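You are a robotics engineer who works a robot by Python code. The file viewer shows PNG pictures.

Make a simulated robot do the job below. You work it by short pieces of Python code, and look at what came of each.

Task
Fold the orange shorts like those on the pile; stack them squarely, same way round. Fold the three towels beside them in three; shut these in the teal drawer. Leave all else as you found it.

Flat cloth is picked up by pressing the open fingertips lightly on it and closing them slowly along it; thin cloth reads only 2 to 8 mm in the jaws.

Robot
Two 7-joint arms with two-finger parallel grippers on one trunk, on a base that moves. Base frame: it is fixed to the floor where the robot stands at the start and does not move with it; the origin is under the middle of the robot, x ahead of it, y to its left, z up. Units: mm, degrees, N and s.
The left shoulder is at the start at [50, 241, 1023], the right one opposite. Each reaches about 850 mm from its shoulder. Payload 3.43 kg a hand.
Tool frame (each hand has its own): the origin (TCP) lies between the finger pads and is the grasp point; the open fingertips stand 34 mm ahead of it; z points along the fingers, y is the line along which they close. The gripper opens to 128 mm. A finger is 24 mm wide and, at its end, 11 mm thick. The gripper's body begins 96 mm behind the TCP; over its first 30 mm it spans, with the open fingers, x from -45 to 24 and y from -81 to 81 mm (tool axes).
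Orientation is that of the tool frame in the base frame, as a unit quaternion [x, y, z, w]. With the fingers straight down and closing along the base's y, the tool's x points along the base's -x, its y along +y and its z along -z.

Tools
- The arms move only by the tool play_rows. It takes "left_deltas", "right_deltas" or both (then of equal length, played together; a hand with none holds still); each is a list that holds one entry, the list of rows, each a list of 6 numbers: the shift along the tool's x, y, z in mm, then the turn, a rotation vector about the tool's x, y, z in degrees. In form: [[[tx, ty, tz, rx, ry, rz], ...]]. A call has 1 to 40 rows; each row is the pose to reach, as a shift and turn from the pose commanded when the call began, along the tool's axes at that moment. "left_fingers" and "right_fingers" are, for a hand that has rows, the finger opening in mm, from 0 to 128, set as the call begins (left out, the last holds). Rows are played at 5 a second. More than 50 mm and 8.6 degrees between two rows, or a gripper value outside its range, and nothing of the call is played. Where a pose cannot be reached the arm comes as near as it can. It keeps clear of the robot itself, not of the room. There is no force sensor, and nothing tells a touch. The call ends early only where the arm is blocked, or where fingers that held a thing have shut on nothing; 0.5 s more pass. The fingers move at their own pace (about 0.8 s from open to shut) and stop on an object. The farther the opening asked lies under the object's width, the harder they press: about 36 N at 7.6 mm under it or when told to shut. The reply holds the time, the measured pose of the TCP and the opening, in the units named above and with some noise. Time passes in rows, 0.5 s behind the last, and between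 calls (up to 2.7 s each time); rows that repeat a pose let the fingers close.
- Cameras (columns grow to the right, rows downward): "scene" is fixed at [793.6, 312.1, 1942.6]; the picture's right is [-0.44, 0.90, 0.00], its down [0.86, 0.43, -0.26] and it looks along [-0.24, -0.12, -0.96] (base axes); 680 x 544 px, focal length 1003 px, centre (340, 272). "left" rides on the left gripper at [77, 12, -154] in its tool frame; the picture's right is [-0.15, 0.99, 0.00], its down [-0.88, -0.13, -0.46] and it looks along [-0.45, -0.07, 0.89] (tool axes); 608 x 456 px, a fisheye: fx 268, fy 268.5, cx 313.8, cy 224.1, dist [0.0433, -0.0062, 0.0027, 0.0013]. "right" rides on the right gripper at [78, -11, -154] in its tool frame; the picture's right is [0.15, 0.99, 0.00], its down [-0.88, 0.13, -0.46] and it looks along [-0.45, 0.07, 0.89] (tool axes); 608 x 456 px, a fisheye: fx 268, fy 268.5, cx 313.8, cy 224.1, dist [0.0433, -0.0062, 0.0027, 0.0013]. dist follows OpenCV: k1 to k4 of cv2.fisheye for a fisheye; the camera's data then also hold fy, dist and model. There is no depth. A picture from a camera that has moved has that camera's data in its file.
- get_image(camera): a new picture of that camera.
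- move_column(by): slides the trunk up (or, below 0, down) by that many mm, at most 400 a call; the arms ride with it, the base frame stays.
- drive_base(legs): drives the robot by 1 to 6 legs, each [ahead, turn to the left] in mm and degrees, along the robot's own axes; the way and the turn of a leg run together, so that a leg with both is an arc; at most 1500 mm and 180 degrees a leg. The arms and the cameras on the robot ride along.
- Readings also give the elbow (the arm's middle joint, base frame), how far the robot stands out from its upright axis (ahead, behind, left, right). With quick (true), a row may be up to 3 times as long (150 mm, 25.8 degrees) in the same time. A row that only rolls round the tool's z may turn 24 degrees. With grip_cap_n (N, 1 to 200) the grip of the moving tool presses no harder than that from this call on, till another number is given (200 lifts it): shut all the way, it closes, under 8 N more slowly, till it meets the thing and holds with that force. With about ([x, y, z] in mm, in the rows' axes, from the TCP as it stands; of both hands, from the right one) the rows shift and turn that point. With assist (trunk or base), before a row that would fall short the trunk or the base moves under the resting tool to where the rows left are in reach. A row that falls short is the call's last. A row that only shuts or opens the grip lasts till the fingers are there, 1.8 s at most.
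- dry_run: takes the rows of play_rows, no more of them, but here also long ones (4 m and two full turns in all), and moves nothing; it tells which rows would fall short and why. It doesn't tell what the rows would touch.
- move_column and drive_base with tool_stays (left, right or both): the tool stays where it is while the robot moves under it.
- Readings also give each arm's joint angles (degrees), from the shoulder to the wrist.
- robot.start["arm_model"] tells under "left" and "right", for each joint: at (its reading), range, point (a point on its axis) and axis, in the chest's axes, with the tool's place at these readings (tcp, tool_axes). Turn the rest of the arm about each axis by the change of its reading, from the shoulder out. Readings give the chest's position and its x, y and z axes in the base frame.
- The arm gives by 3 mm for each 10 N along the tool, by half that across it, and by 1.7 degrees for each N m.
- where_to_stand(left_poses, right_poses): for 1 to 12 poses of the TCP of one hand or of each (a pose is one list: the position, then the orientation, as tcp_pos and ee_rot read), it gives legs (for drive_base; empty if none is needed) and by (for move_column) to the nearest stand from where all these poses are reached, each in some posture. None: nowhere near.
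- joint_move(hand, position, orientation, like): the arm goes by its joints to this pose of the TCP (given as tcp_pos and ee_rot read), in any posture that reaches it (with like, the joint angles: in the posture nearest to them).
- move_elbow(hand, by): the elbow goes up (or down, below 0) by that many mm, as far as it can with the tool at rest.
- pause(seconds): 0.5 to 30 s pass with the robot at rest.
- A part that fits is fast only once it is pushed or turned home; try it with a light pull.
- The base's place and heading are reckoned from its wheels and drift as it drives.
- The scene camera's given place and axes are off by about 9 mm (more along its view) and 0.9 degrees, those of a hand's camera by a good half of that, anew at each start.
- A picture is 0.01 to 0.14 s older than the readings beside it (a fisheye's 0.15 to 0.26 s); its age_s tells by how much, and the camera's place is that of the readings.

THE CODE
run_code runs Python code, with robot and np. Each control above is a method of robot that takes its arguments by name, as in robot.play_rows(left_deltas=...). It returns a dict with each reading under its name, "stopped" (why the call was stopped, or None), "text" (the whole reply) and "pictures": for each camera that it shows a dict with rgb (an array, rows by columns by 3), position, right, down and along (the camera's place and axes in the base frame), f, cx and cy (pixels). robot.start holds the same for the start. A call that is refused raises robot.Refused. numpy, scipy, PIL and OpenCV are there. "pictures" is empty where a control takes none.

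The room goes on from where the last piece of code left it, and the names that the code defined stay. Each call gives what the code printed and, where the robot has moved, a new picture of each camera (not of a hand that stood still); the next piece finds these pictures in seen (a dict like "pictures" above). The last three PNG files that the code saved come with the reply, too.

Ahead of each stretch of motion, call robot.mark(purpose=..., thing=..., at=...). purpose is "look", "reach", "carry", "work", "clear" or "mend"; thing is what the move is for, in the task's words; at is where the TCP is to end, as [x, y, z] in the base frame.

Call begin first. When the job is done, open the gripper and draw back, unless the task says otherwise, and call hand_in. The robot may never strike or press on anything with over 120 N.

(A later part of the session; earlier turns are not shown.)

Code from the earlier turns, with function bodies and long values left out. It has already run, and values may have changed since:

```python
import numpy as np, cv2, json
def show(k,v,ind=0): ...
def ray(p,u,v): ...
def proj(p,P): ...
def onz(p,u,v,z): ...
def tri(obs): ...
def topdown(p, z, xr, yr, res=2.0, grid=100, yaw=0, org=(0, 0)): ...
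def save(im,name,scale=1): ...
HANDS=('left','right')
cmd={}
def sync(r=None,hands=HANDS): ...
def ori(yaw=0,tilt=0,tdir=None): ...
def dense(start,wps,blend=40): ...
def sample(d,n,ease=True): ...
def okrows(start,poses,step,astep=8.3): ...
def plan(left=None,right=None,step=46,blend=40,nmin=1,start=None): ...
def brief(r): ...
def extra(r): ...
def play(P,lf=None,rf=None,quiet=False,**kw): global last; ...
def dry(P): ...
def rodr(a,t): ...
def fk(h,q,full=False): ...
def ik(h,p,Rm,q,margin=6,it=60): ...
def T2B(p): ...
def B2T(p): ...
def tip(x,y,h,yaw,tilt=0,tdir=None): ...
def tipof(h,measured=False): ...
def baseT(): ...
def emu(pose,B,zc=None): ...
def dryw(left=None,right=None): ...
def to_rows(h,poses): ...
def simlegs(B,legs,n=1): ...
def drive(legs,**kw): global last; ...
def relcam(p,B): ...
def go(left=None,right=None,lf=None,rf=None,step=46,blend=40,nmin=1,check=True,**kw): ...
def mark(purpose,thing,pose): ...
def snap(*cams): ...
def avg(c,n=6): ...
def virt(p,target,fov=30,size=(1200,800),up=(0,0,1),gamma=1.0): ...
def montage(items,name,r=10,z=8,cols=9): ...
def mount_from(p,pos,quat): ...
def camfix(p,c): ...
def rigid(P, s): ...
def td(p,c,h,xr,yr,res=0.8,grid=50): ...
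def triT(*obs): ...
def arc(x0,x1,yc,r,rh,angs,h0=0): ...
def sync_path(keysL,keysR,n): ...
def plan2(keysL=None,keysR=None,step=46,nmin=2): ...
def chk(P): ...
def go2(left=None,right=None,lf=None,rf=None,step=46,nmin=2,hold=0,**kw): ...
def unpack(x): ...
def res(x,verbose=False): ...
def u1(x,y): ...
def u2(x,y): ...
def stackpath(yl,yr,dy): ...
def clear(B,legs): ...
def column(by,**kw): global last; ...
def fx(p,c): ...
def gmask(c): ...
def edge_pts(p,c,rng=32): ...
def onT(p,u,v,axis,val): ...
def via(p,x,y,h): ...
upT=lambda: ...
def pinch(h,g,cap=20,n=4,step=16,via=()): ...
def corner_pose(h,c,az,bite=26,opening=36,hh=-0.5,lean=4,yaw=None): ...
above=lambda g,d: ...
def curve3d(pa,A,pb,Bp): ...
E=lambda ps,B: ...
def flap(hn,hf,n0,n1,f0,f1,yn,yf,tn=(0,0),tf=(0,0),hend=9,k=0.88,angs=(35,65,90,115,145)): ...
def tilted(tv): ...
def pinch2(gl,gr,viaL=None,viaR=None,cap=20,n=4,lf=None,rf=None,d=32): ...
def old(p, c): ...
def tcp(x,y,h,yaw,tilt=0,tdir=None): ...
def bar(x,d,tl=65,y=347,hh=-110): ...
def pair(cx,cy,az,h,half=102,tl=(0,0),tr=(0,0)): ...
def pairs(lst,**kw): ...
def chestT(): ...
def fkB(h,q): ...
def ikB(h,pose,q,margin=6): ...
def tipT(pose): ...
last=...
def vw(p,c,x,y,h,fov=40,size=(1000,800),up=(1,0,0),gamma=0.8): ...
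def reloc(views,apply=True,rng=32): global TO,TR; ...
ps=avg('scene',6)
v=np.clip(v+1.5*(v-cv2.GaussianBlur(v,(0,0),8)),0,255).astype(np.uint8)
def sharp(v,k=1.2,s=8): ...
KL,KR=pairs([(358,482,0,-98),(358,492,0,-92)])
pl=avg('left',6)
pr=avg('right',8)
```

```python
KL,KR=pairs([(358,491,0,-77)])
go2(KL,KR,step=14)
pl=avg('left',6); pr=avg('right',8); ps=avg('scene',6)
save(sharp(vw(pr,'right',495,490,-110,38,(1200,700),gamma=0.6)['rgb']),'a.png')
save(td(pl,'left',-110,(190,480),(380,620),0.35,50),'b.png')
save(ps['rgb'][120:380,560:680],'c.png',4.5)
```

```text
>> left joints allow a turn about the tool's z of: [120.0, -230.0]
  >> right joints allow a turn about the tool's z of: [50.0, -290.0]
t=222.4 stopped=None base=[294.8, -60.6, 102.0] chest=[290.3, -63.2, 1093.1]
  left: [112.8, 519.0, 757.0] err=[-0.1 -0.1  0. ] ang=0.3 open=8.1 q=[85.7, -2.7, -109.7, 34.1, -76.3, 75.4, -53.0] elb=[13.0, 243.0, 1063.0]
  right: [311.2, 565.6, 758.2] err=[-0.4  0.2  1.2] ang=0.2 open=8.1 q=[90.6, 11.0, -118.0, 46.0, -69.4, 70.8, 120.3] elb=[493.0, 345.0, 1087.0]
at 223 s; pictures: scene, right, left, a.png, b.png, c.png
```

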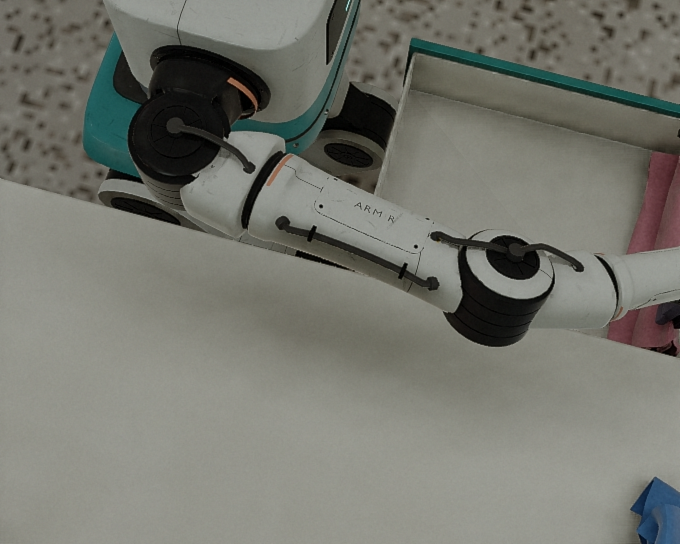

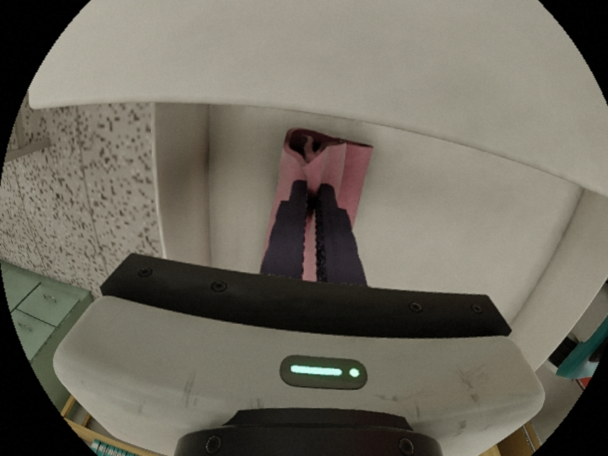

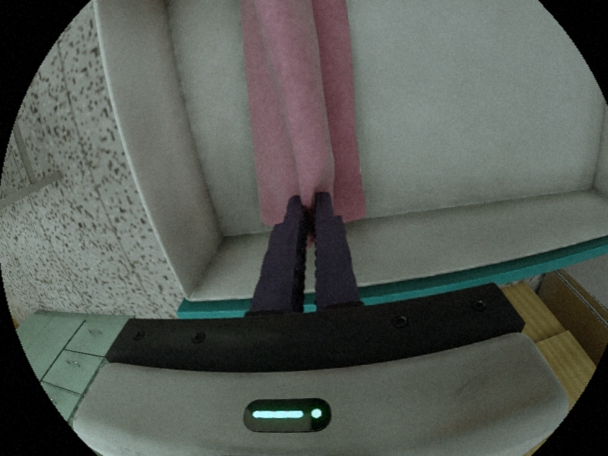

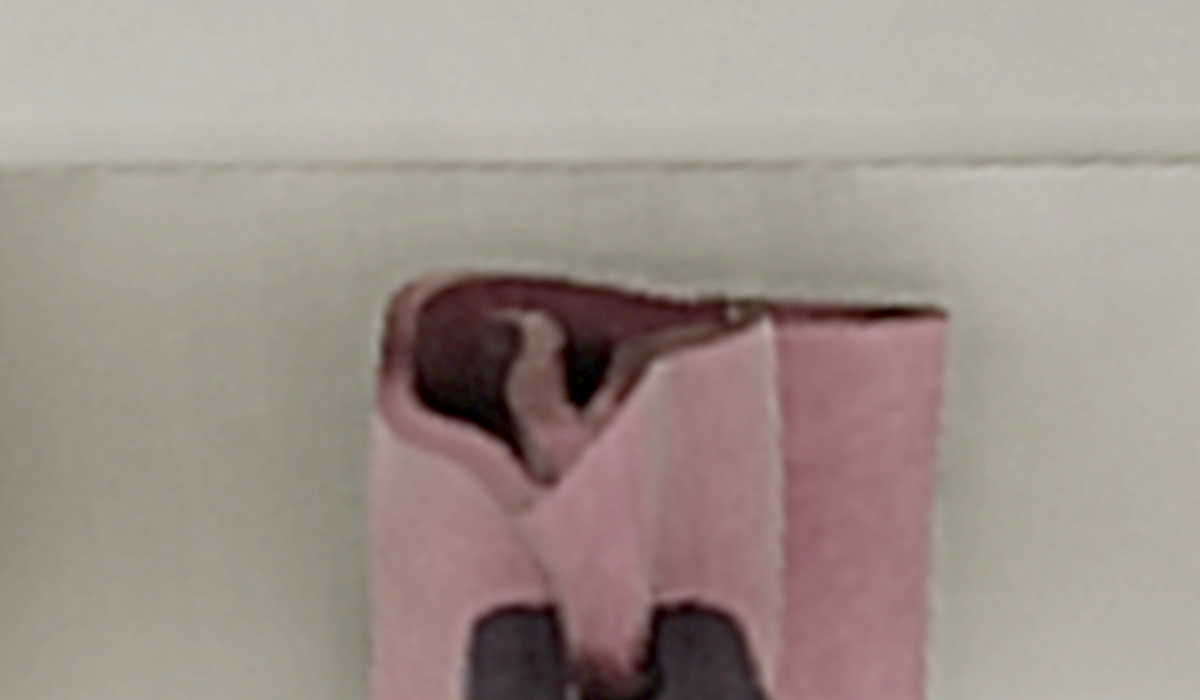

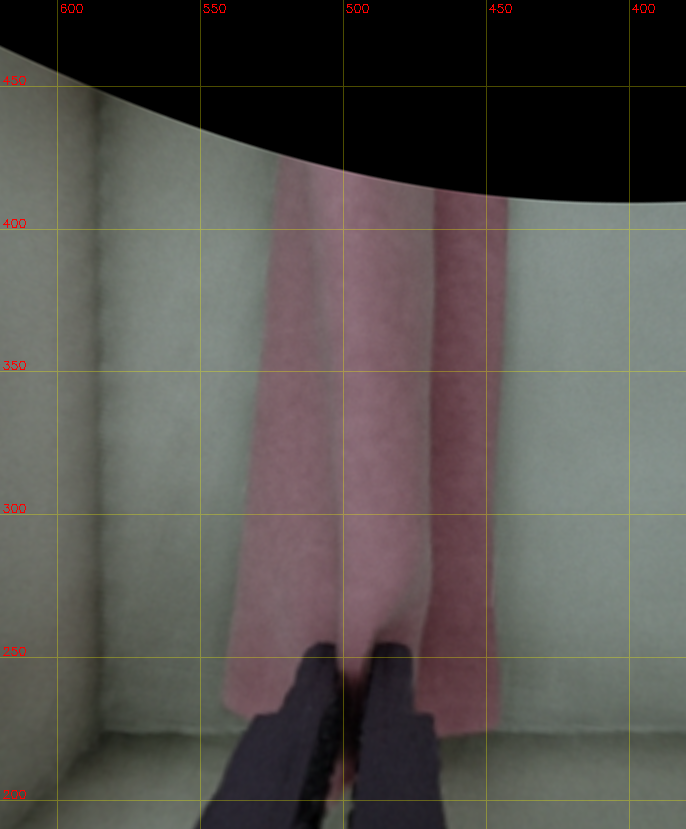

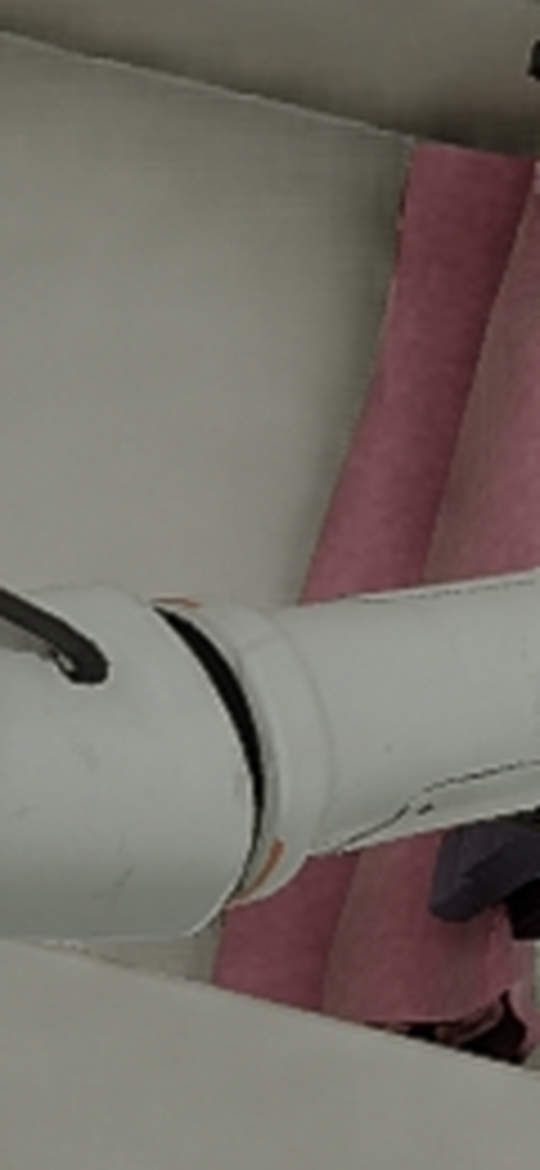

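```python
KL,KR=pairs([(358,489,0,-90),(358,499,0,-106)])
go2(KL,KR,step=14)
pl=avg('left',6); pr=avg('right',8)
save(sharp(vw(pr,'right',495,495,-125,38,(1200,700),gamma=0.6)['rgb']),'a.png')
save(td(pl,'left',-125,(190,480),(380,620),0.35,50),'b.png')
```

```text
>> left joints allow a turn about the tool's z of: [110.0, -240.0]
  >> right joints allow a turn about the tool's z of: [60.0, -290.0]
t=223.9 stopped=None base=[294.8, -60.6, 102.0] chest=[290.4, -63.2, 1093.2]
  left: [111.4, 527.2, 728.0] err=[0.3 0.3 0. ] ang=0.3 open=8.1 q=[80.3, -9.5, -109.4, 18.6, -76.3, 75.2, -60.9] elb=[51.0, 241.0, 1036.0]
  right: [309.3, 572.6, 728.9] err=[-0.5 -0.6  0.9] ang=0.2 open=8.1 q=[85.9, 7.6, -117.7, 37.8, -69.4, 69.9, 116.4] elb=[475.0, 342.0, 1062.0]
at 224 s; pictures: scene, right, left, a.png, b.png
```

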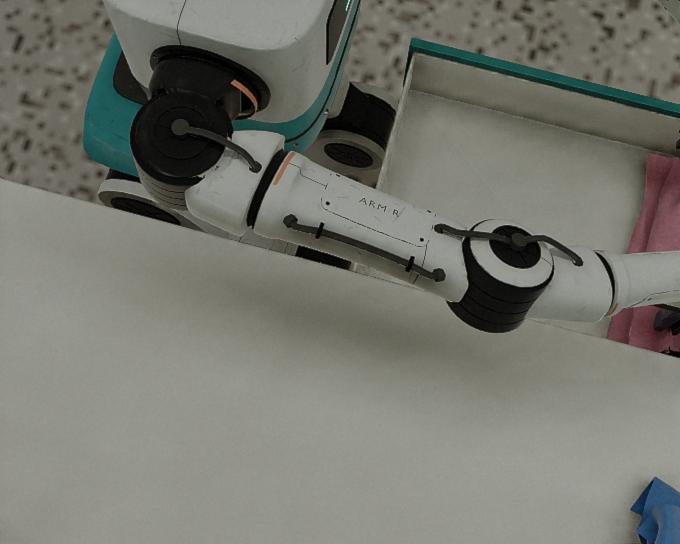

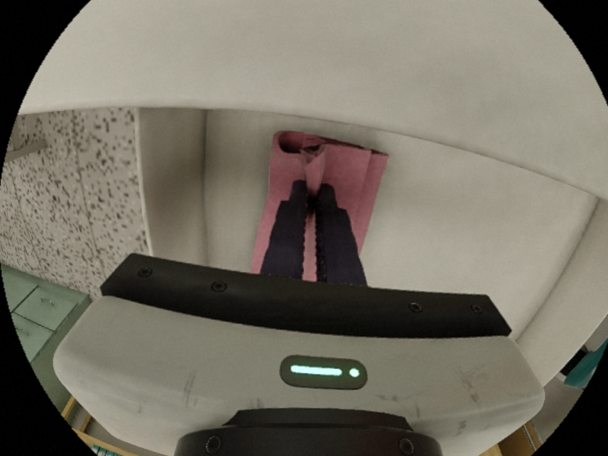

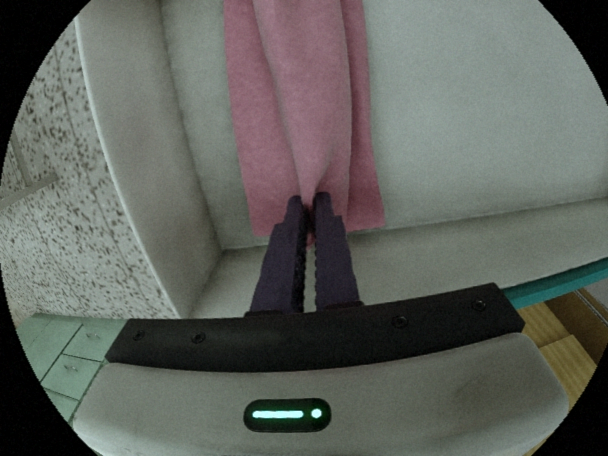

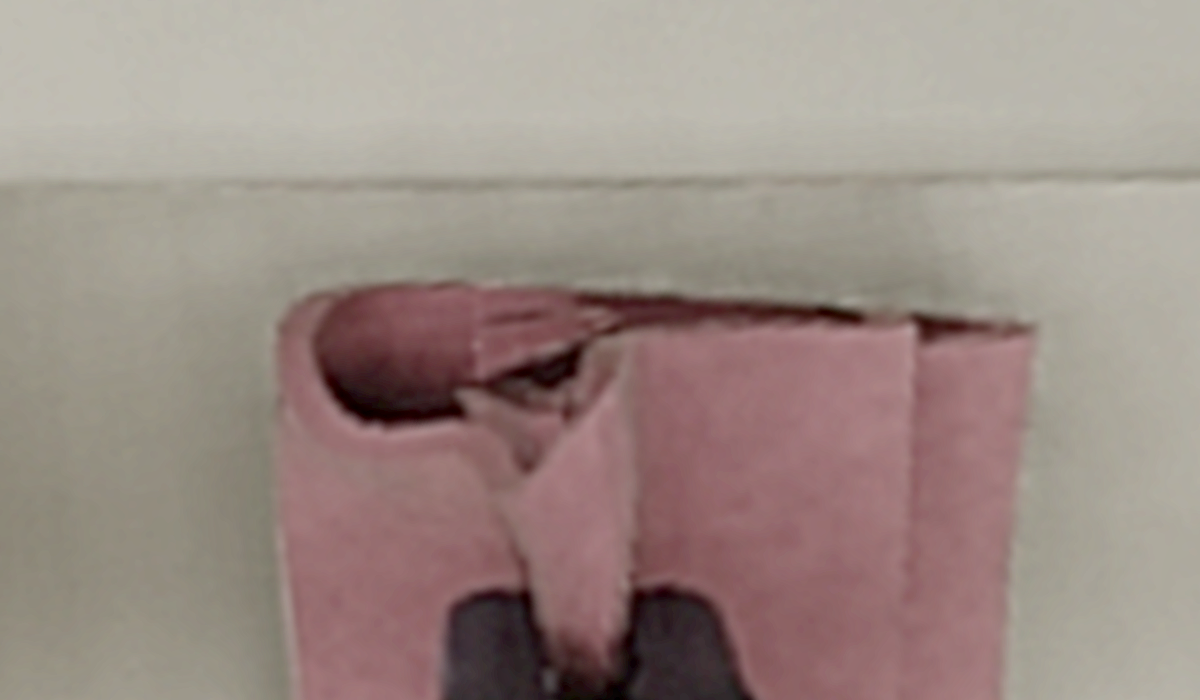

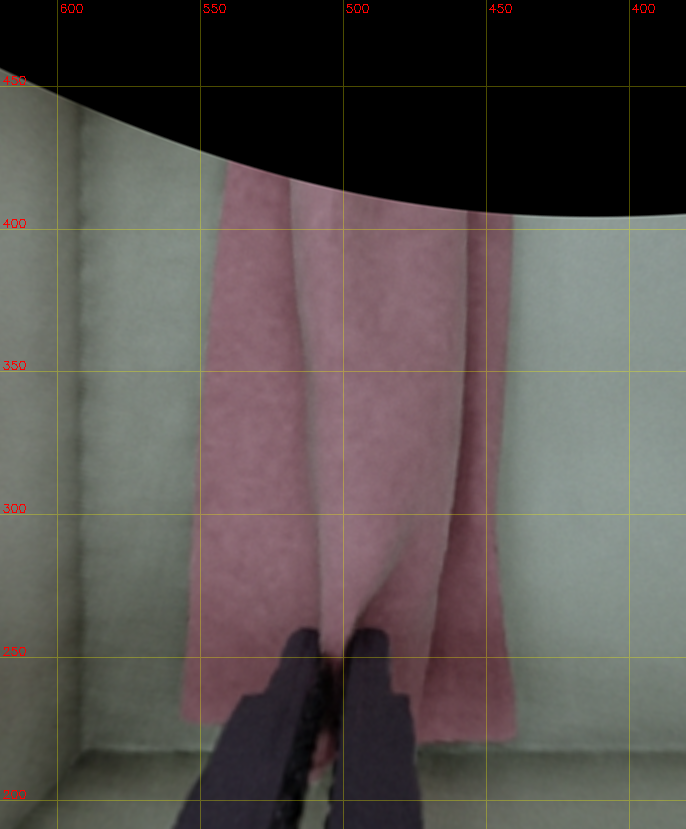

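```python
KL,KR=pairs([(358,496,0,-120),(358,488,0,-130)])
go2(KL,KR,step=12)
pl=avg('left',6); pr=avg('right',8)
save(sharp(vw(pr,'right',495,488,-135,42,(1200,700),gamma=0.6)['rgb']),'a.png')
save(td(pl,'left',-135,(190,480),(380,620),0.35,50),'b.png')
```

```text
>> left joints allow a turn about the tool's z of: [110.0, -230.0]
  >> right joints allow a turn about the tool's z of: [50.0, -290.0]
t=225.3 stopped=None base=[294.8, -60.6, 102.0] chest=[290.7, -64.3, 1093.2]
  left: [116.1, 518.0, 709.3] err=[2.5 1.8 5.3] ang=0.7 open=8.1 q=[79.5, -6.4, -110.0, 25.6, -77.2, 71.9, -57.1] elb=[34.0, 240.0, 1031.0]
  right: [311.0, 563.3, 708.9] err=[-1.3  0.8  4.9] ang=0.7 open=8.1 q=[84.7, 9.3, -118.4, 41.8, -70.6, 66.4, 118.7] elb=[484.0, 342.0, 1055.0]
at 225 s; pictures: scene, right, left, a.png, b.png
```

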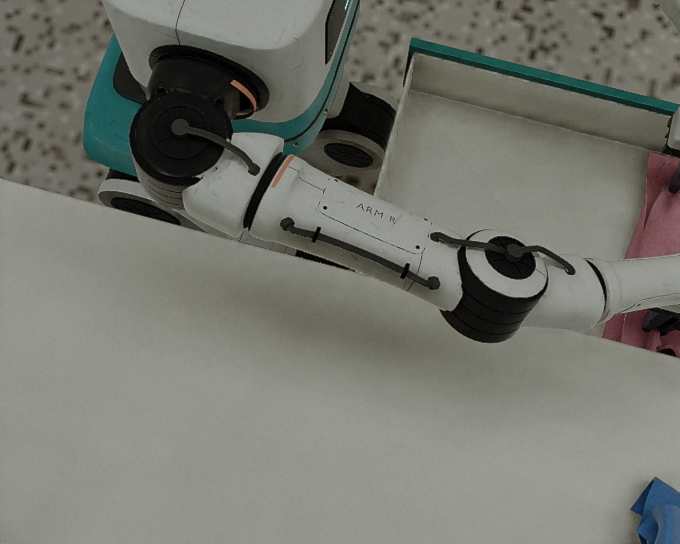

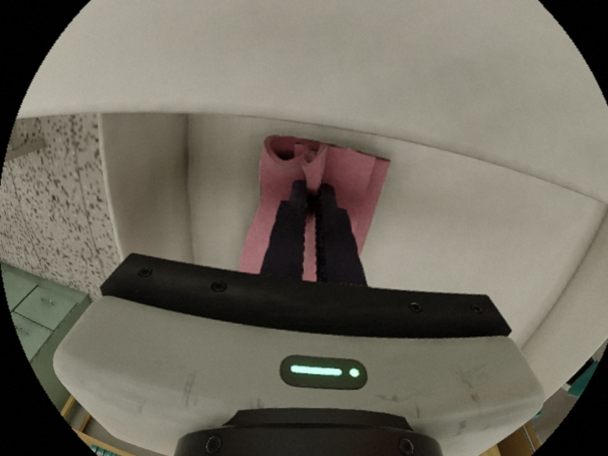

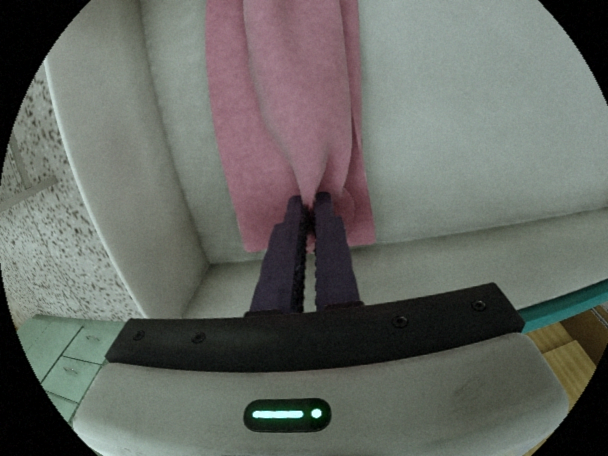

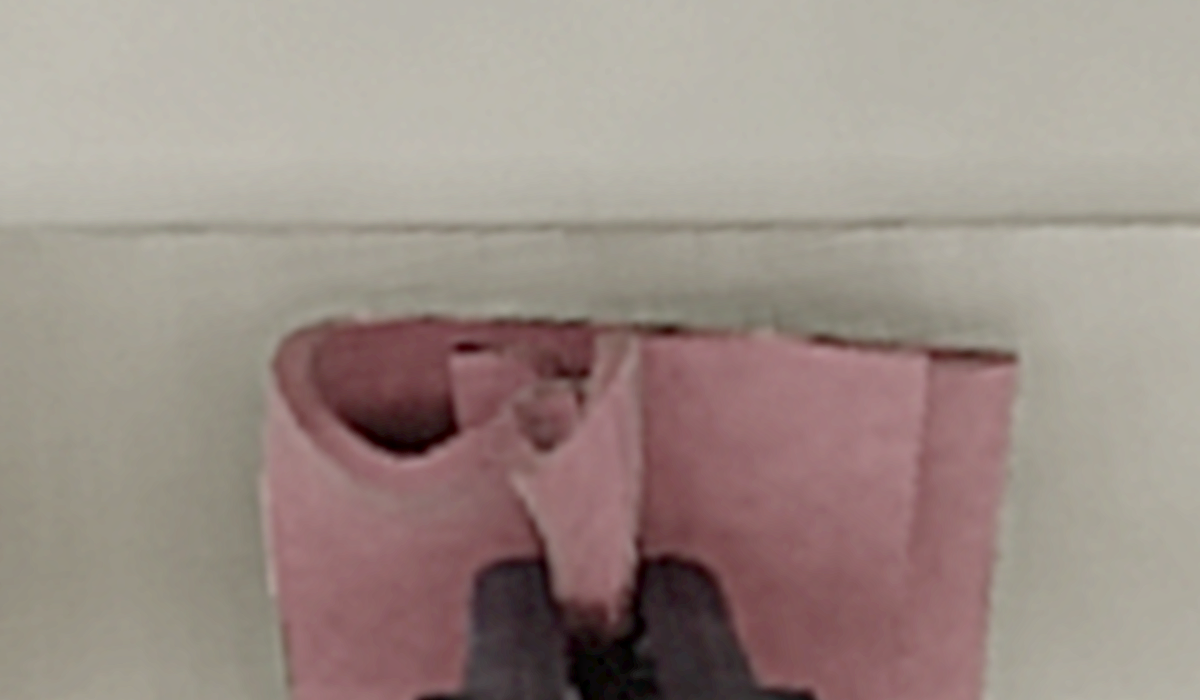

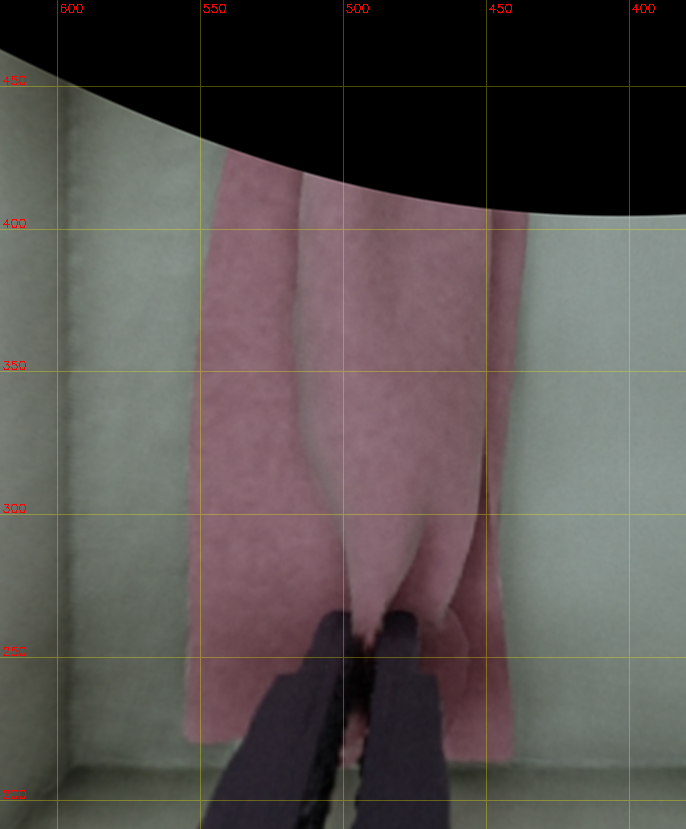

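```python
mark('clear','pink towel',pair(358,488,0,-20)[0])
a,b=pair(358,488,0,-126.5)
play({'left':[a]*2,'right':[b]*2},lf=34,rf=34,quiet=True)
a,b=pair(358,488,0,-129)
play({'left':[a]*2,'right':[b]*2},lf=62,rf=62)
KL,KR=pairs([(358,488,0,-110),(358,484,0,-60)])
go2(KL,KR,step=30)
pl=avg('left',6); pr=avg('right',8)
save(sharp(vw(pr,'right',470,488,-135,45,(1200,900),gamma=0.6)['rgb']),'a.png')
save(td(pl,'left',-135,(190,520),(380,620),0.35,50),'b.png')
```

```text
>> left joints allow a turn about the tool's z of: [110.0, -230.0]
  >> right joints allow a turn about the tool's z of: [50.0, -290.0]
  >> left joints allow a turn about the tool's z of: [110.0, -230.0]
  >> right joints allow a turn about the tool's z of: [50.0, -290.0]
t=227.1 stopped=None base=[294.8, -60.6, 102.0] chest=[290.4, -63.4, 1093.2]
  left: [113.4, 516.5, 705.4] err=[-0.2  0.3  0.4] ang=0.3 open=61.9 q=[79.0, -6.7, -110.0, 24.5, -77.1, 72.3, -57.8] elb=[36.0, 239.0, 1028.0]
  right: [312.3, 562.8, 706.9] err=[-0.   0.3  1.9] ang=0.4 open=61.9 q=[84.5, 9.2, -118.4, 41.3, -70.4, 66.8, 118.4] elb=[484.0, 342.0, 1054.0]
  >> left joints allow a turn about the tool's z of: [120.0, -220.0]
  >> right joints allow a turn about the tool's z of: [50.0, -290.0]
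t=228.9 stopped=None base=[294.8, -60.6, 102.0] chest=[290.4, -63.2, 1093.2]
  left: [113.9, 512.3, 773.7] err=[-0.6 -0.  -0.3] ang=0.3 open=62.0 q=[87.9, 0.1, -108.7, 40.1, -76.6, 76.4, -50.2] elb=[-2.0, 243.0, 1075.0]
  right: [312.9, 558.6, 774.2] err=[-0.3  0.   0.2] ang=0.4 open=62.0 q=[92.9, 13.5, -117.4, 51.4, -70.1, 71.2, 122.9] elb=[507.0, 346.0, 1100.0]
at 229 s; pictures: scene, right, left, a.png, b.png
```

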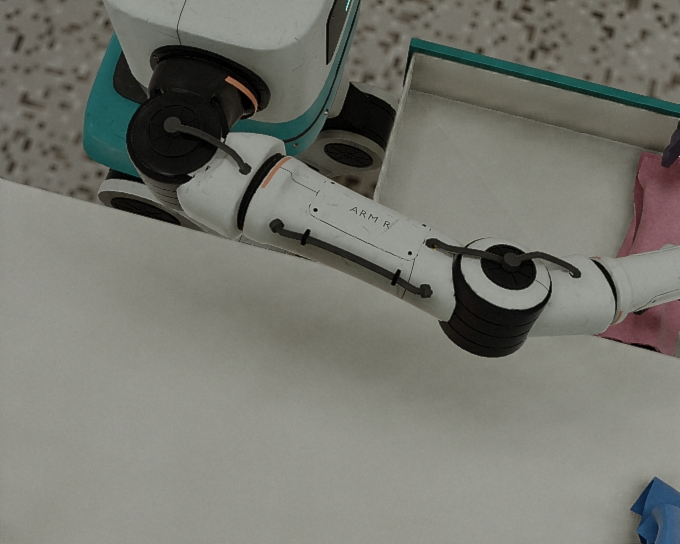

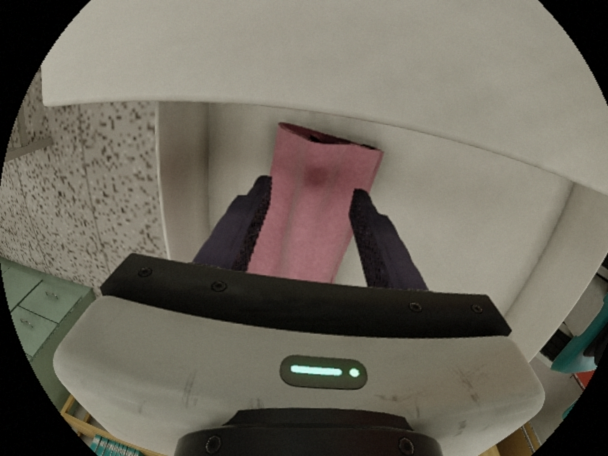

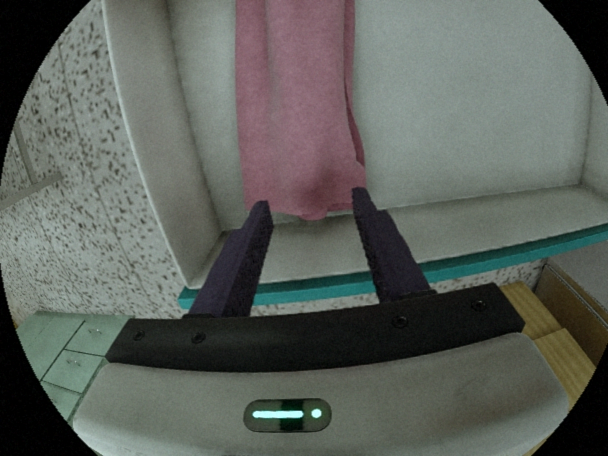

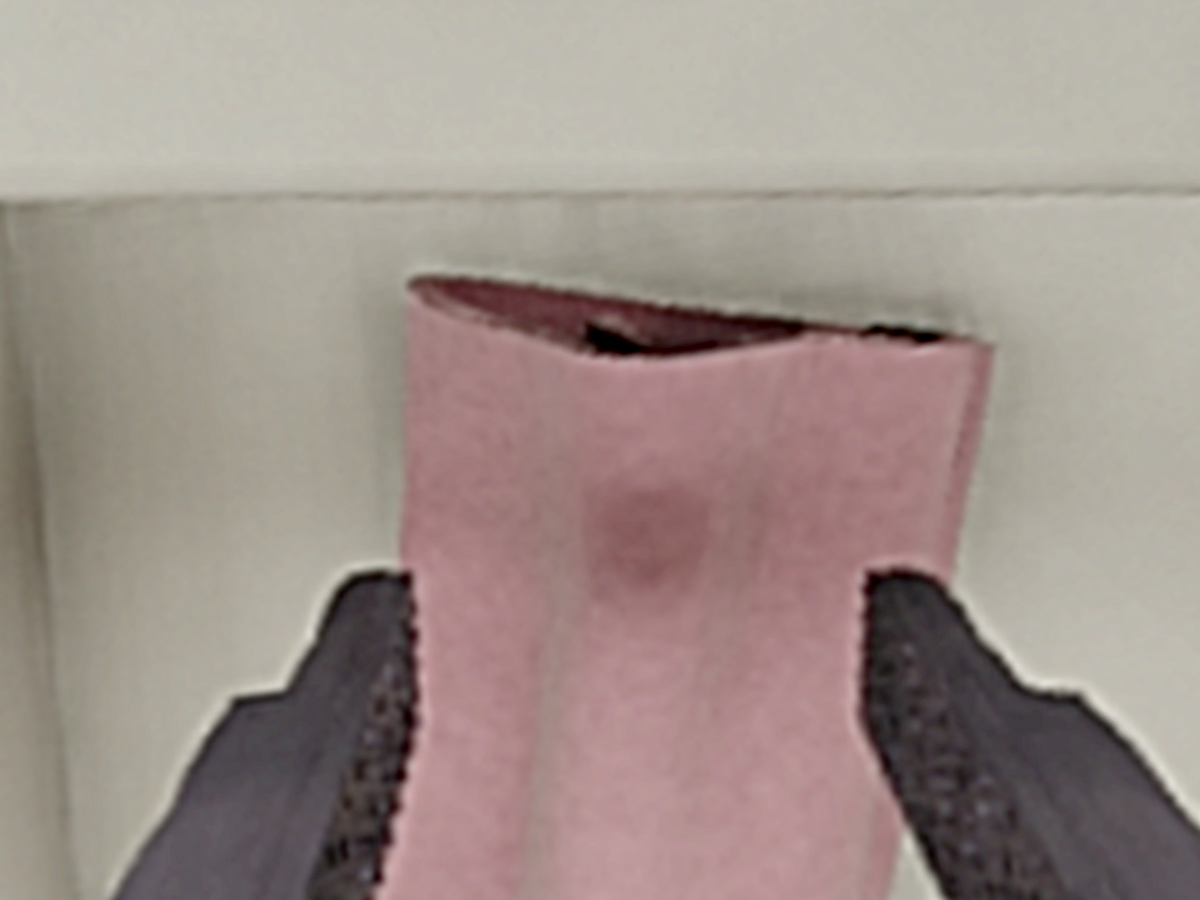

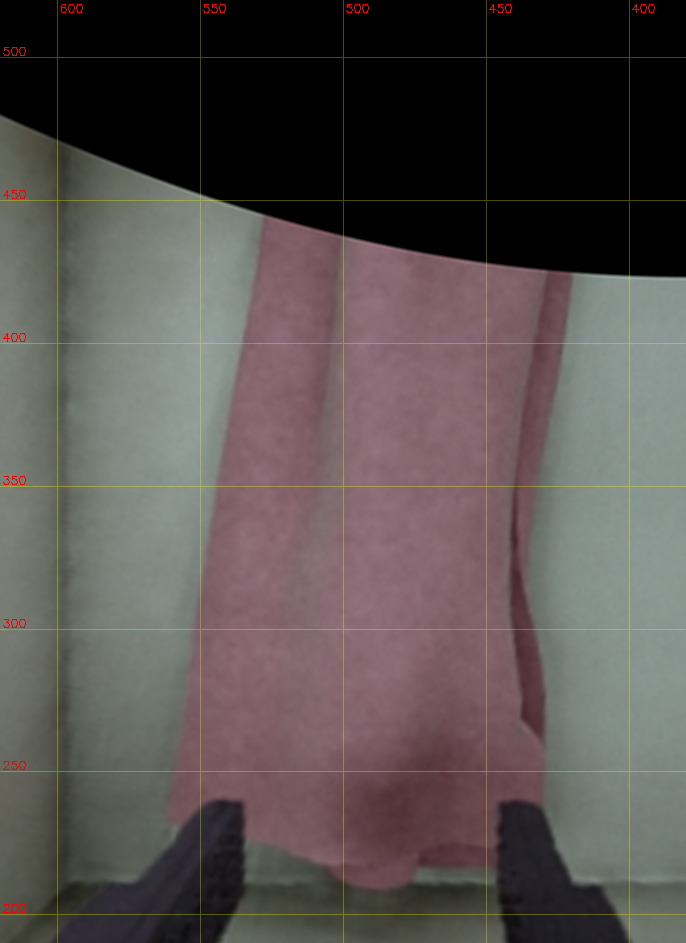

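```python
pl=avg('left',8); pr=avg('right',8); ps=avg('scene',8)
save(td(pr,'right',-140,(330,540),(380,600),0.3,25),'a.png')
save(td(pl,'left',-140,(190,480),(380,600),0.3,25),'b.png')
save(td(ps,'scene',-140,(190,540),(360,560),0.35,25),'c.png')
import linecache
ks=[k for k in linecache.cache if k.startswith('code')]; print(len(ks))
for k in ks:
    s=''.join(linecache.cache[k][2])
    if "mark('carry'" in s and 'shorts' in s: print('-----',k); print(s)
```

```text
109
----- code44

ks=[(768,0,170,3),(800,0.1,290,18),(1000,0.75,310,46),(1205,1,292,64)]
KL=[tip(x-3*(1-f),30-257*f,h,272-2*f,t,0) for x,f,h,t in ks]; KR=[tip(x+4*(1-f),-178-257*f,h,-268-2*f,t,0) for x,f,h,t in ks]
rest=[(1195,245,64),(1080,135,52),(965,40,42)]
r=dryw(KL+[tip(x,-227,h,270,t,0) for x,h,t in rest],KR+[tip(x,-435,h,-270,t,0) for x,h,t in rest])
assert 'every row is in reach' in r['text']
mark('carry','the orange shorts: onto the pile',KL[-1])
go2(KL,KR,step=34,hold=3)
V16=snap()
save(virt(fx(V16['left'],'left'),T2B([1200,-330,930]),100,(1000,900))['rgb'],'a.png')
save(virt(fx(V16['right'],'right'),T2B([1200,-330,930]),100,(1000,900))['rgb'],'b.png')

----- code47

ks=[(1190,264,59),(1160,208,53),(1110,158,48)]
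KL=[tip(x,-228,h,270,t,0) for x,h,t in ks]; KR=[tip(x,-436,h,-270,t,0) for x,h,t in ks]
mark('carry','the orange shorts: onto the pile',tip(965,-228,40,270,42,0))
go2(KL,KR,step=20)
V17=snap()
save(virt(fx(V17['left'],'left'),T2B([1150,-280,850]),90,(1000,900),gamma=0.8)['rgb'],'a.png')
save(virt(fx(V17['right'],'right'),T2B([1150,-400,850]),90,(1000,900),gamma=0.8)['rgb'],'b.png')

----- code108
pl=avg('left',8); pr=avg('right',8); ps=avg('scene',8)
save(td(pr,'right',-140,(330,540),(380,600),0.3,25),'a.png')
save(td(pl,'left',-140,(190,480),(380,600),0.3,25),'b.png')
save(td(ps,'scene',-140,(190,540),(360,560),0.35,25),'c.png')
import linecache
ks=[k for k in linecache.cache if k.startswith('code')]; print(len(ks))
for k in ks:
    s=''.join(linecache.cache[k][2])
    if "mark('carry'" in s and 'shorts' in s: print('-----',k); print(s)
at 229 s; pictures: a.png, b.png, c.png
```

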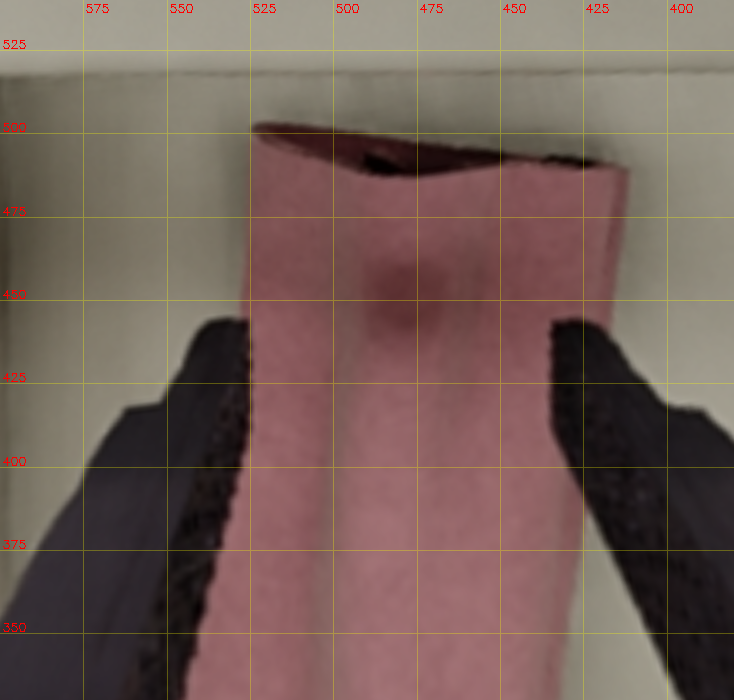

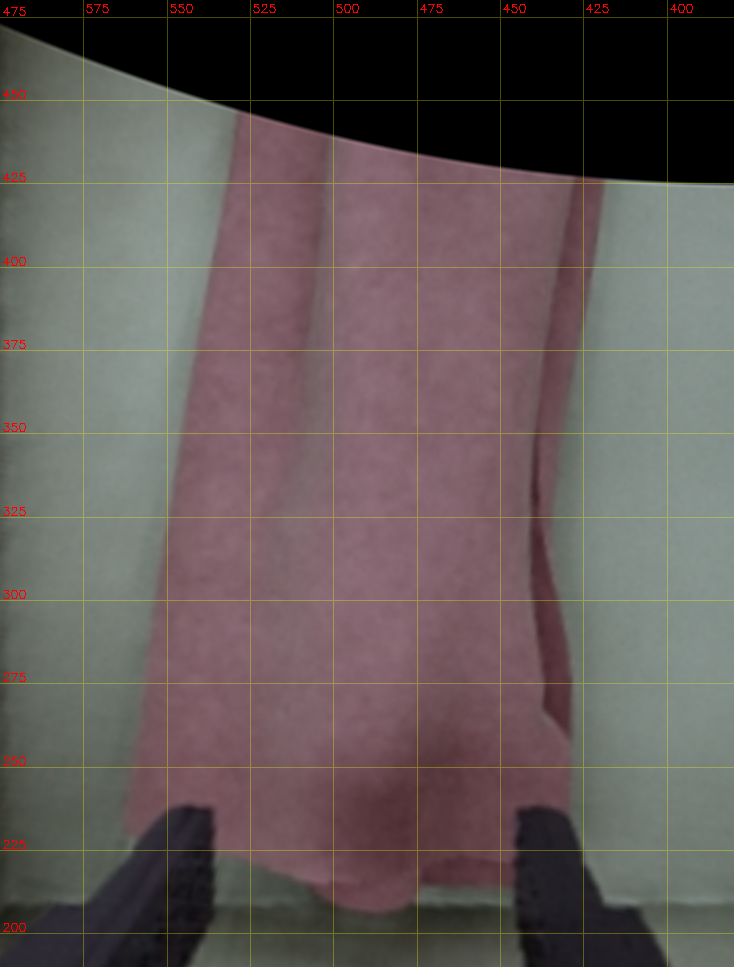

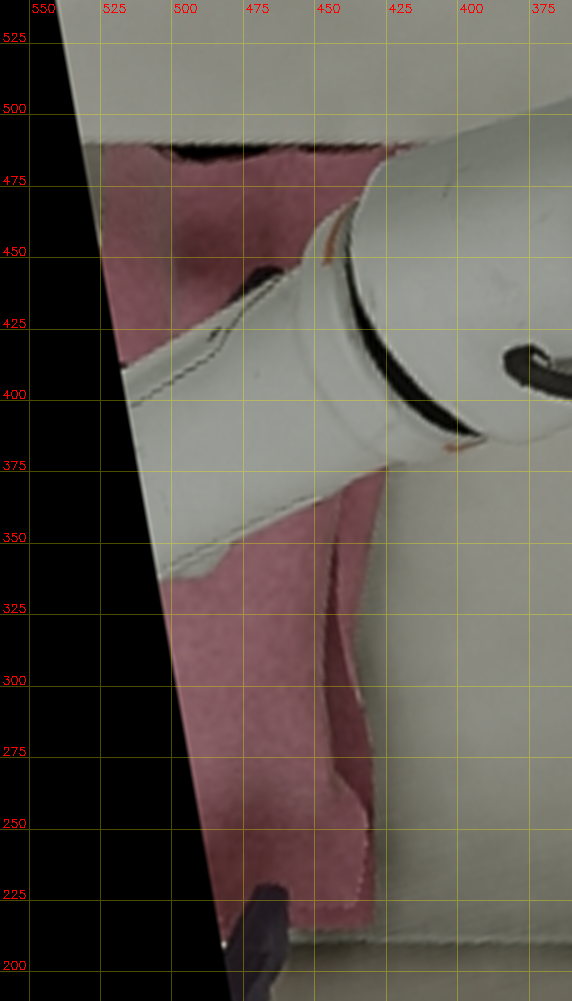

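```python
def side(hn,x,y,h,tl=11,az=0):
    return tip(x,y,h,(180 if hn=='left' else -180)+az,tl,90+az)
gl,gr=side('left',246,435,-142),side('right',466,421,-142,az=-5)
mark('mend','pink towel',gl)
go2([side('left',250,445,-75,7),above(gl,30)],[side('right',463,435,-75,7,-3),above(gr,30)],lf=40,rf=40,step=40,quiet=True)
go2([gl],[gr],step=14,quiet=True)
print('press err',[np.array(last[h+'_tcp_pos'])-cmd[h][0] for h in HANDS])
pl=avg('left',4); pr=avg('right',4)
save(vw(pr,'right',470,430,-140,45,(900,700),gamma=0.6)['rgb'],'a.png'); save(vw(pl,'left',255,440,-140,45,(900,700),gamma=0.6)['rgb'],'b.png')
```

```text
>> left joints allow a turn about the tool's z of: [150.0, -190.0]
  >> right joints allow a turn about the tool's z of: [10.0, -330.0]
  >> left joints allow a turn about the tool's z of: [150.0, -190.0]
  >> right joints allow a turn about the tool's z of: [10.0, -330.0]
press err [array([0.3, 0.3, 4.5]), array([-1.5,  0.4,  5.2])]
at 231 s; pictures: scene, right, left, a.png, b.png
```

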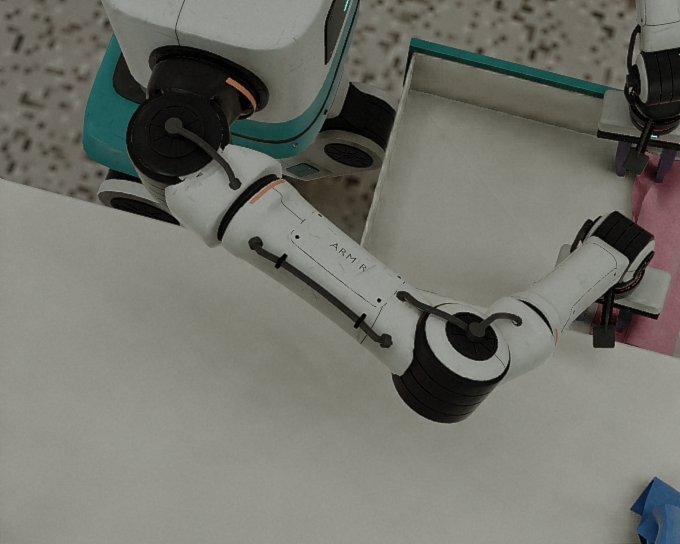

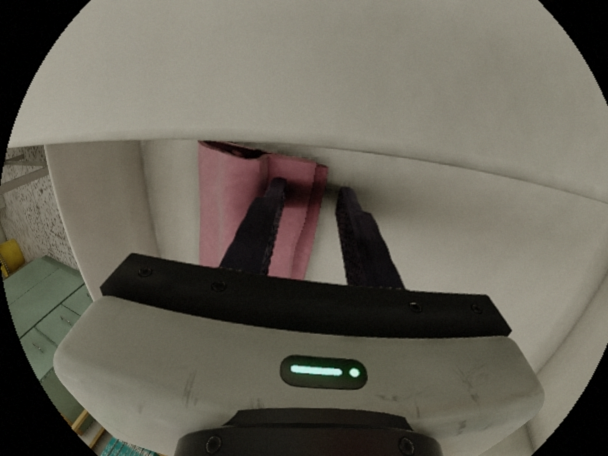

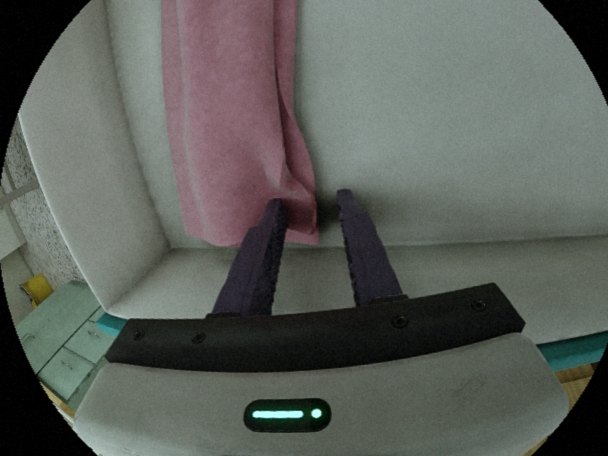

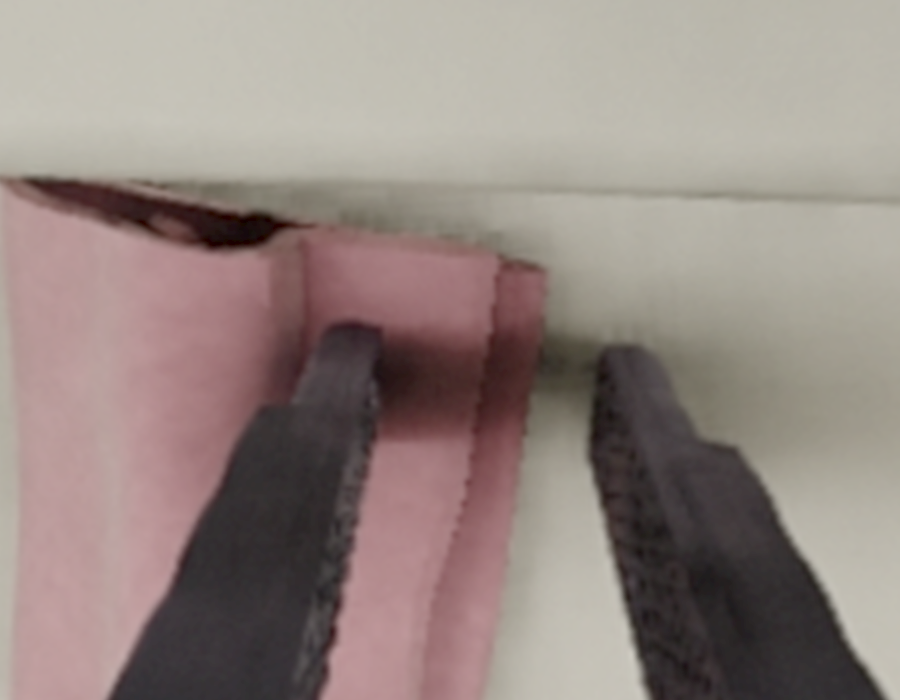

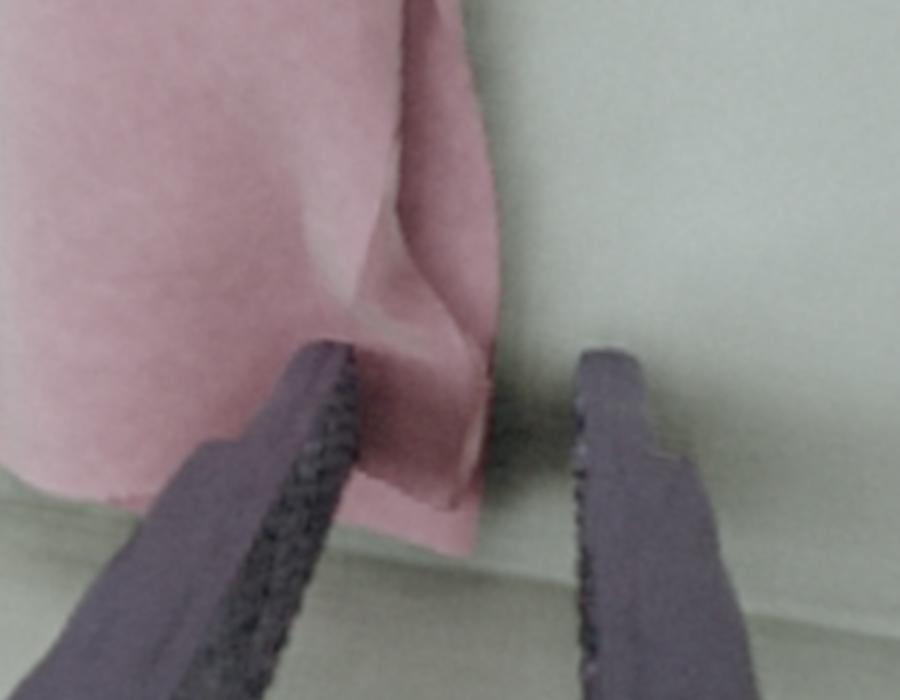

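```python
gl,gr=side('left',246,435,-141),side('right',466,421,-140.5,az=-5)
r=play({'left':[gl]*5,'right':[gr]*5},lf=0,rf=0,grip_cap_n=30)
pl=avg('left',4); pr=avg('right',4)
save(vw(pr,'right',470,430,-140,45,(900,700),gamma=0.6)['rgb'],'a.png'); save(vw(pl,'left',255,440,-140,45,(900,700),gamma=0.6)['rgb'],'b.png')
```

```text
>> left joints allow a turn about the tool's z of: [150.0, -190.0]
  >> right joints allow a turn about the tool's z of: [10.0, -330.0]
t=233.0 stopped=None base=[294.8, -60.6, 102.0] chest=[290.5, -64.8, 1091.5]
  left: [117.6, 459.5, 700.0] err=[0.2 3.5 7.6] ang=0.8 open=6.2 q=[88.5, 11.0, -119.5, 74.0, -95.1, 56.0, -20.6] elb=[-60.0, 228.0, 1073.0]
  right: [332.4, 493.1, 699.8] err=[-1.9  0.9  6.9] ang=0.7 open=10.0 q=[90.8, 25.8, -122.0, 85.2, -98.6, 53.6, 158.7] elb=[574.0, 341.0, 1085.0]
at 233 s; pictures: scene, right, left, a.png, b.png
```

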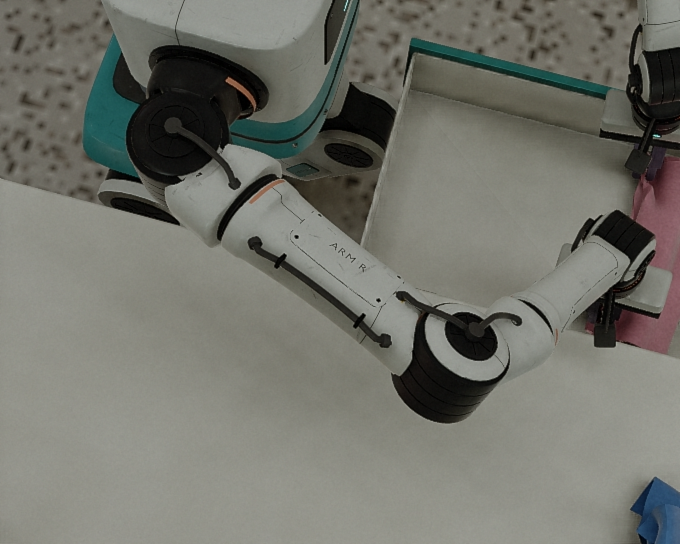

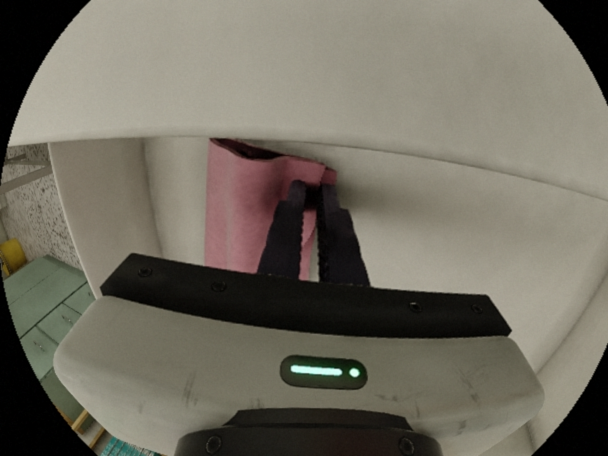

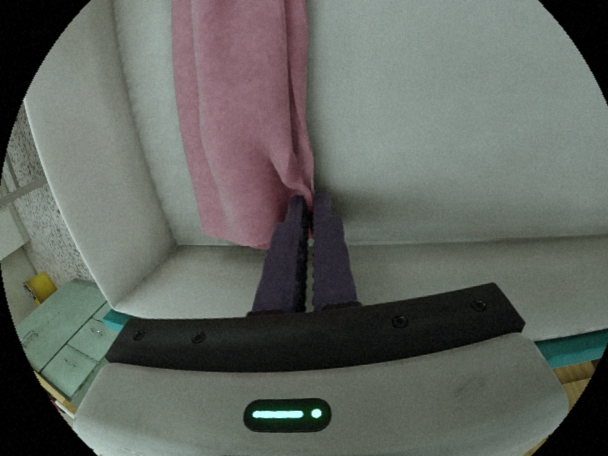

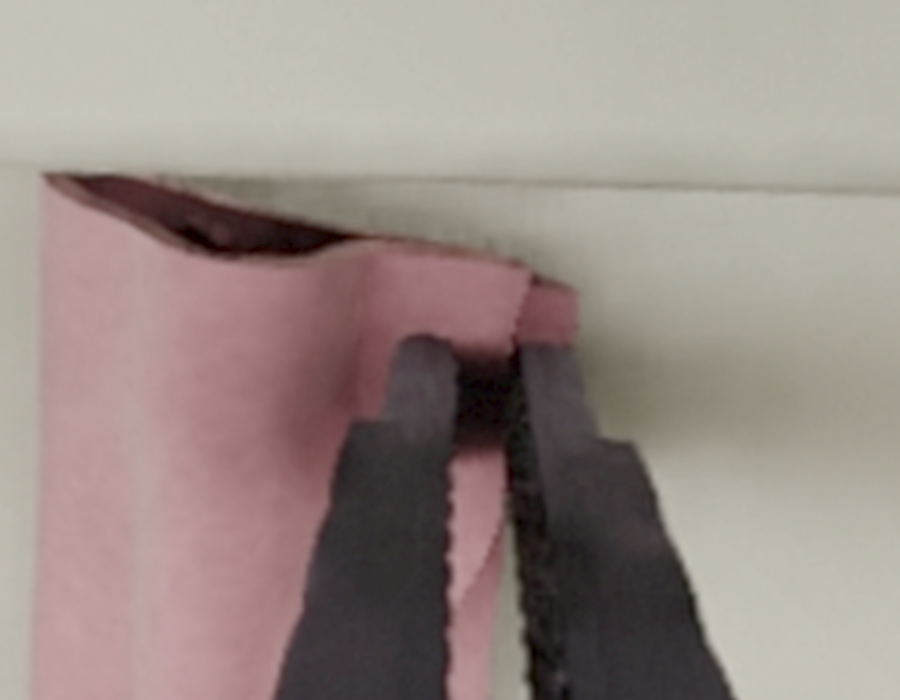

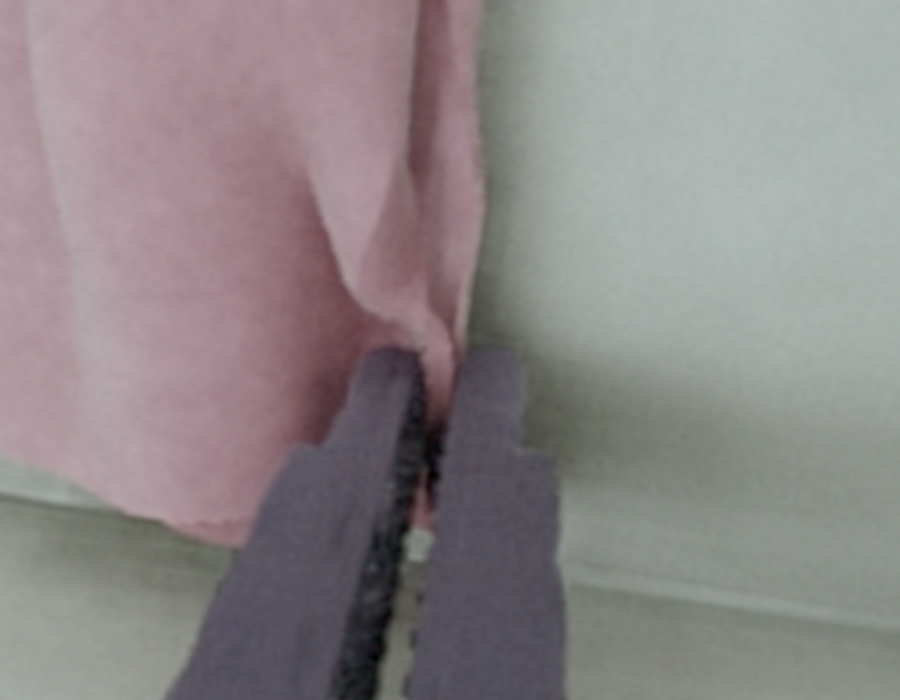

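```python
gl=side('left',246,435,-135)
g1=side('right',466,420,-124,13,az=-4)
play({'left':[gl,gl,gl],'right':[side('right',466,421,-131,11,az=-5),g1,g1]},rf=44,quiet=True)
pr=avg('right',5)
save(td(pr,'right',-138,(400,540),(350,520),0.25,25),'a.png')
```

```text
>> left joints allow a turn about the tool's z of: [150.0, -190.0]
  >> right joints allow a turn about the tool's z of: [10.0, -330.0]
at 234 s; pictures: scene, right, a.png
```

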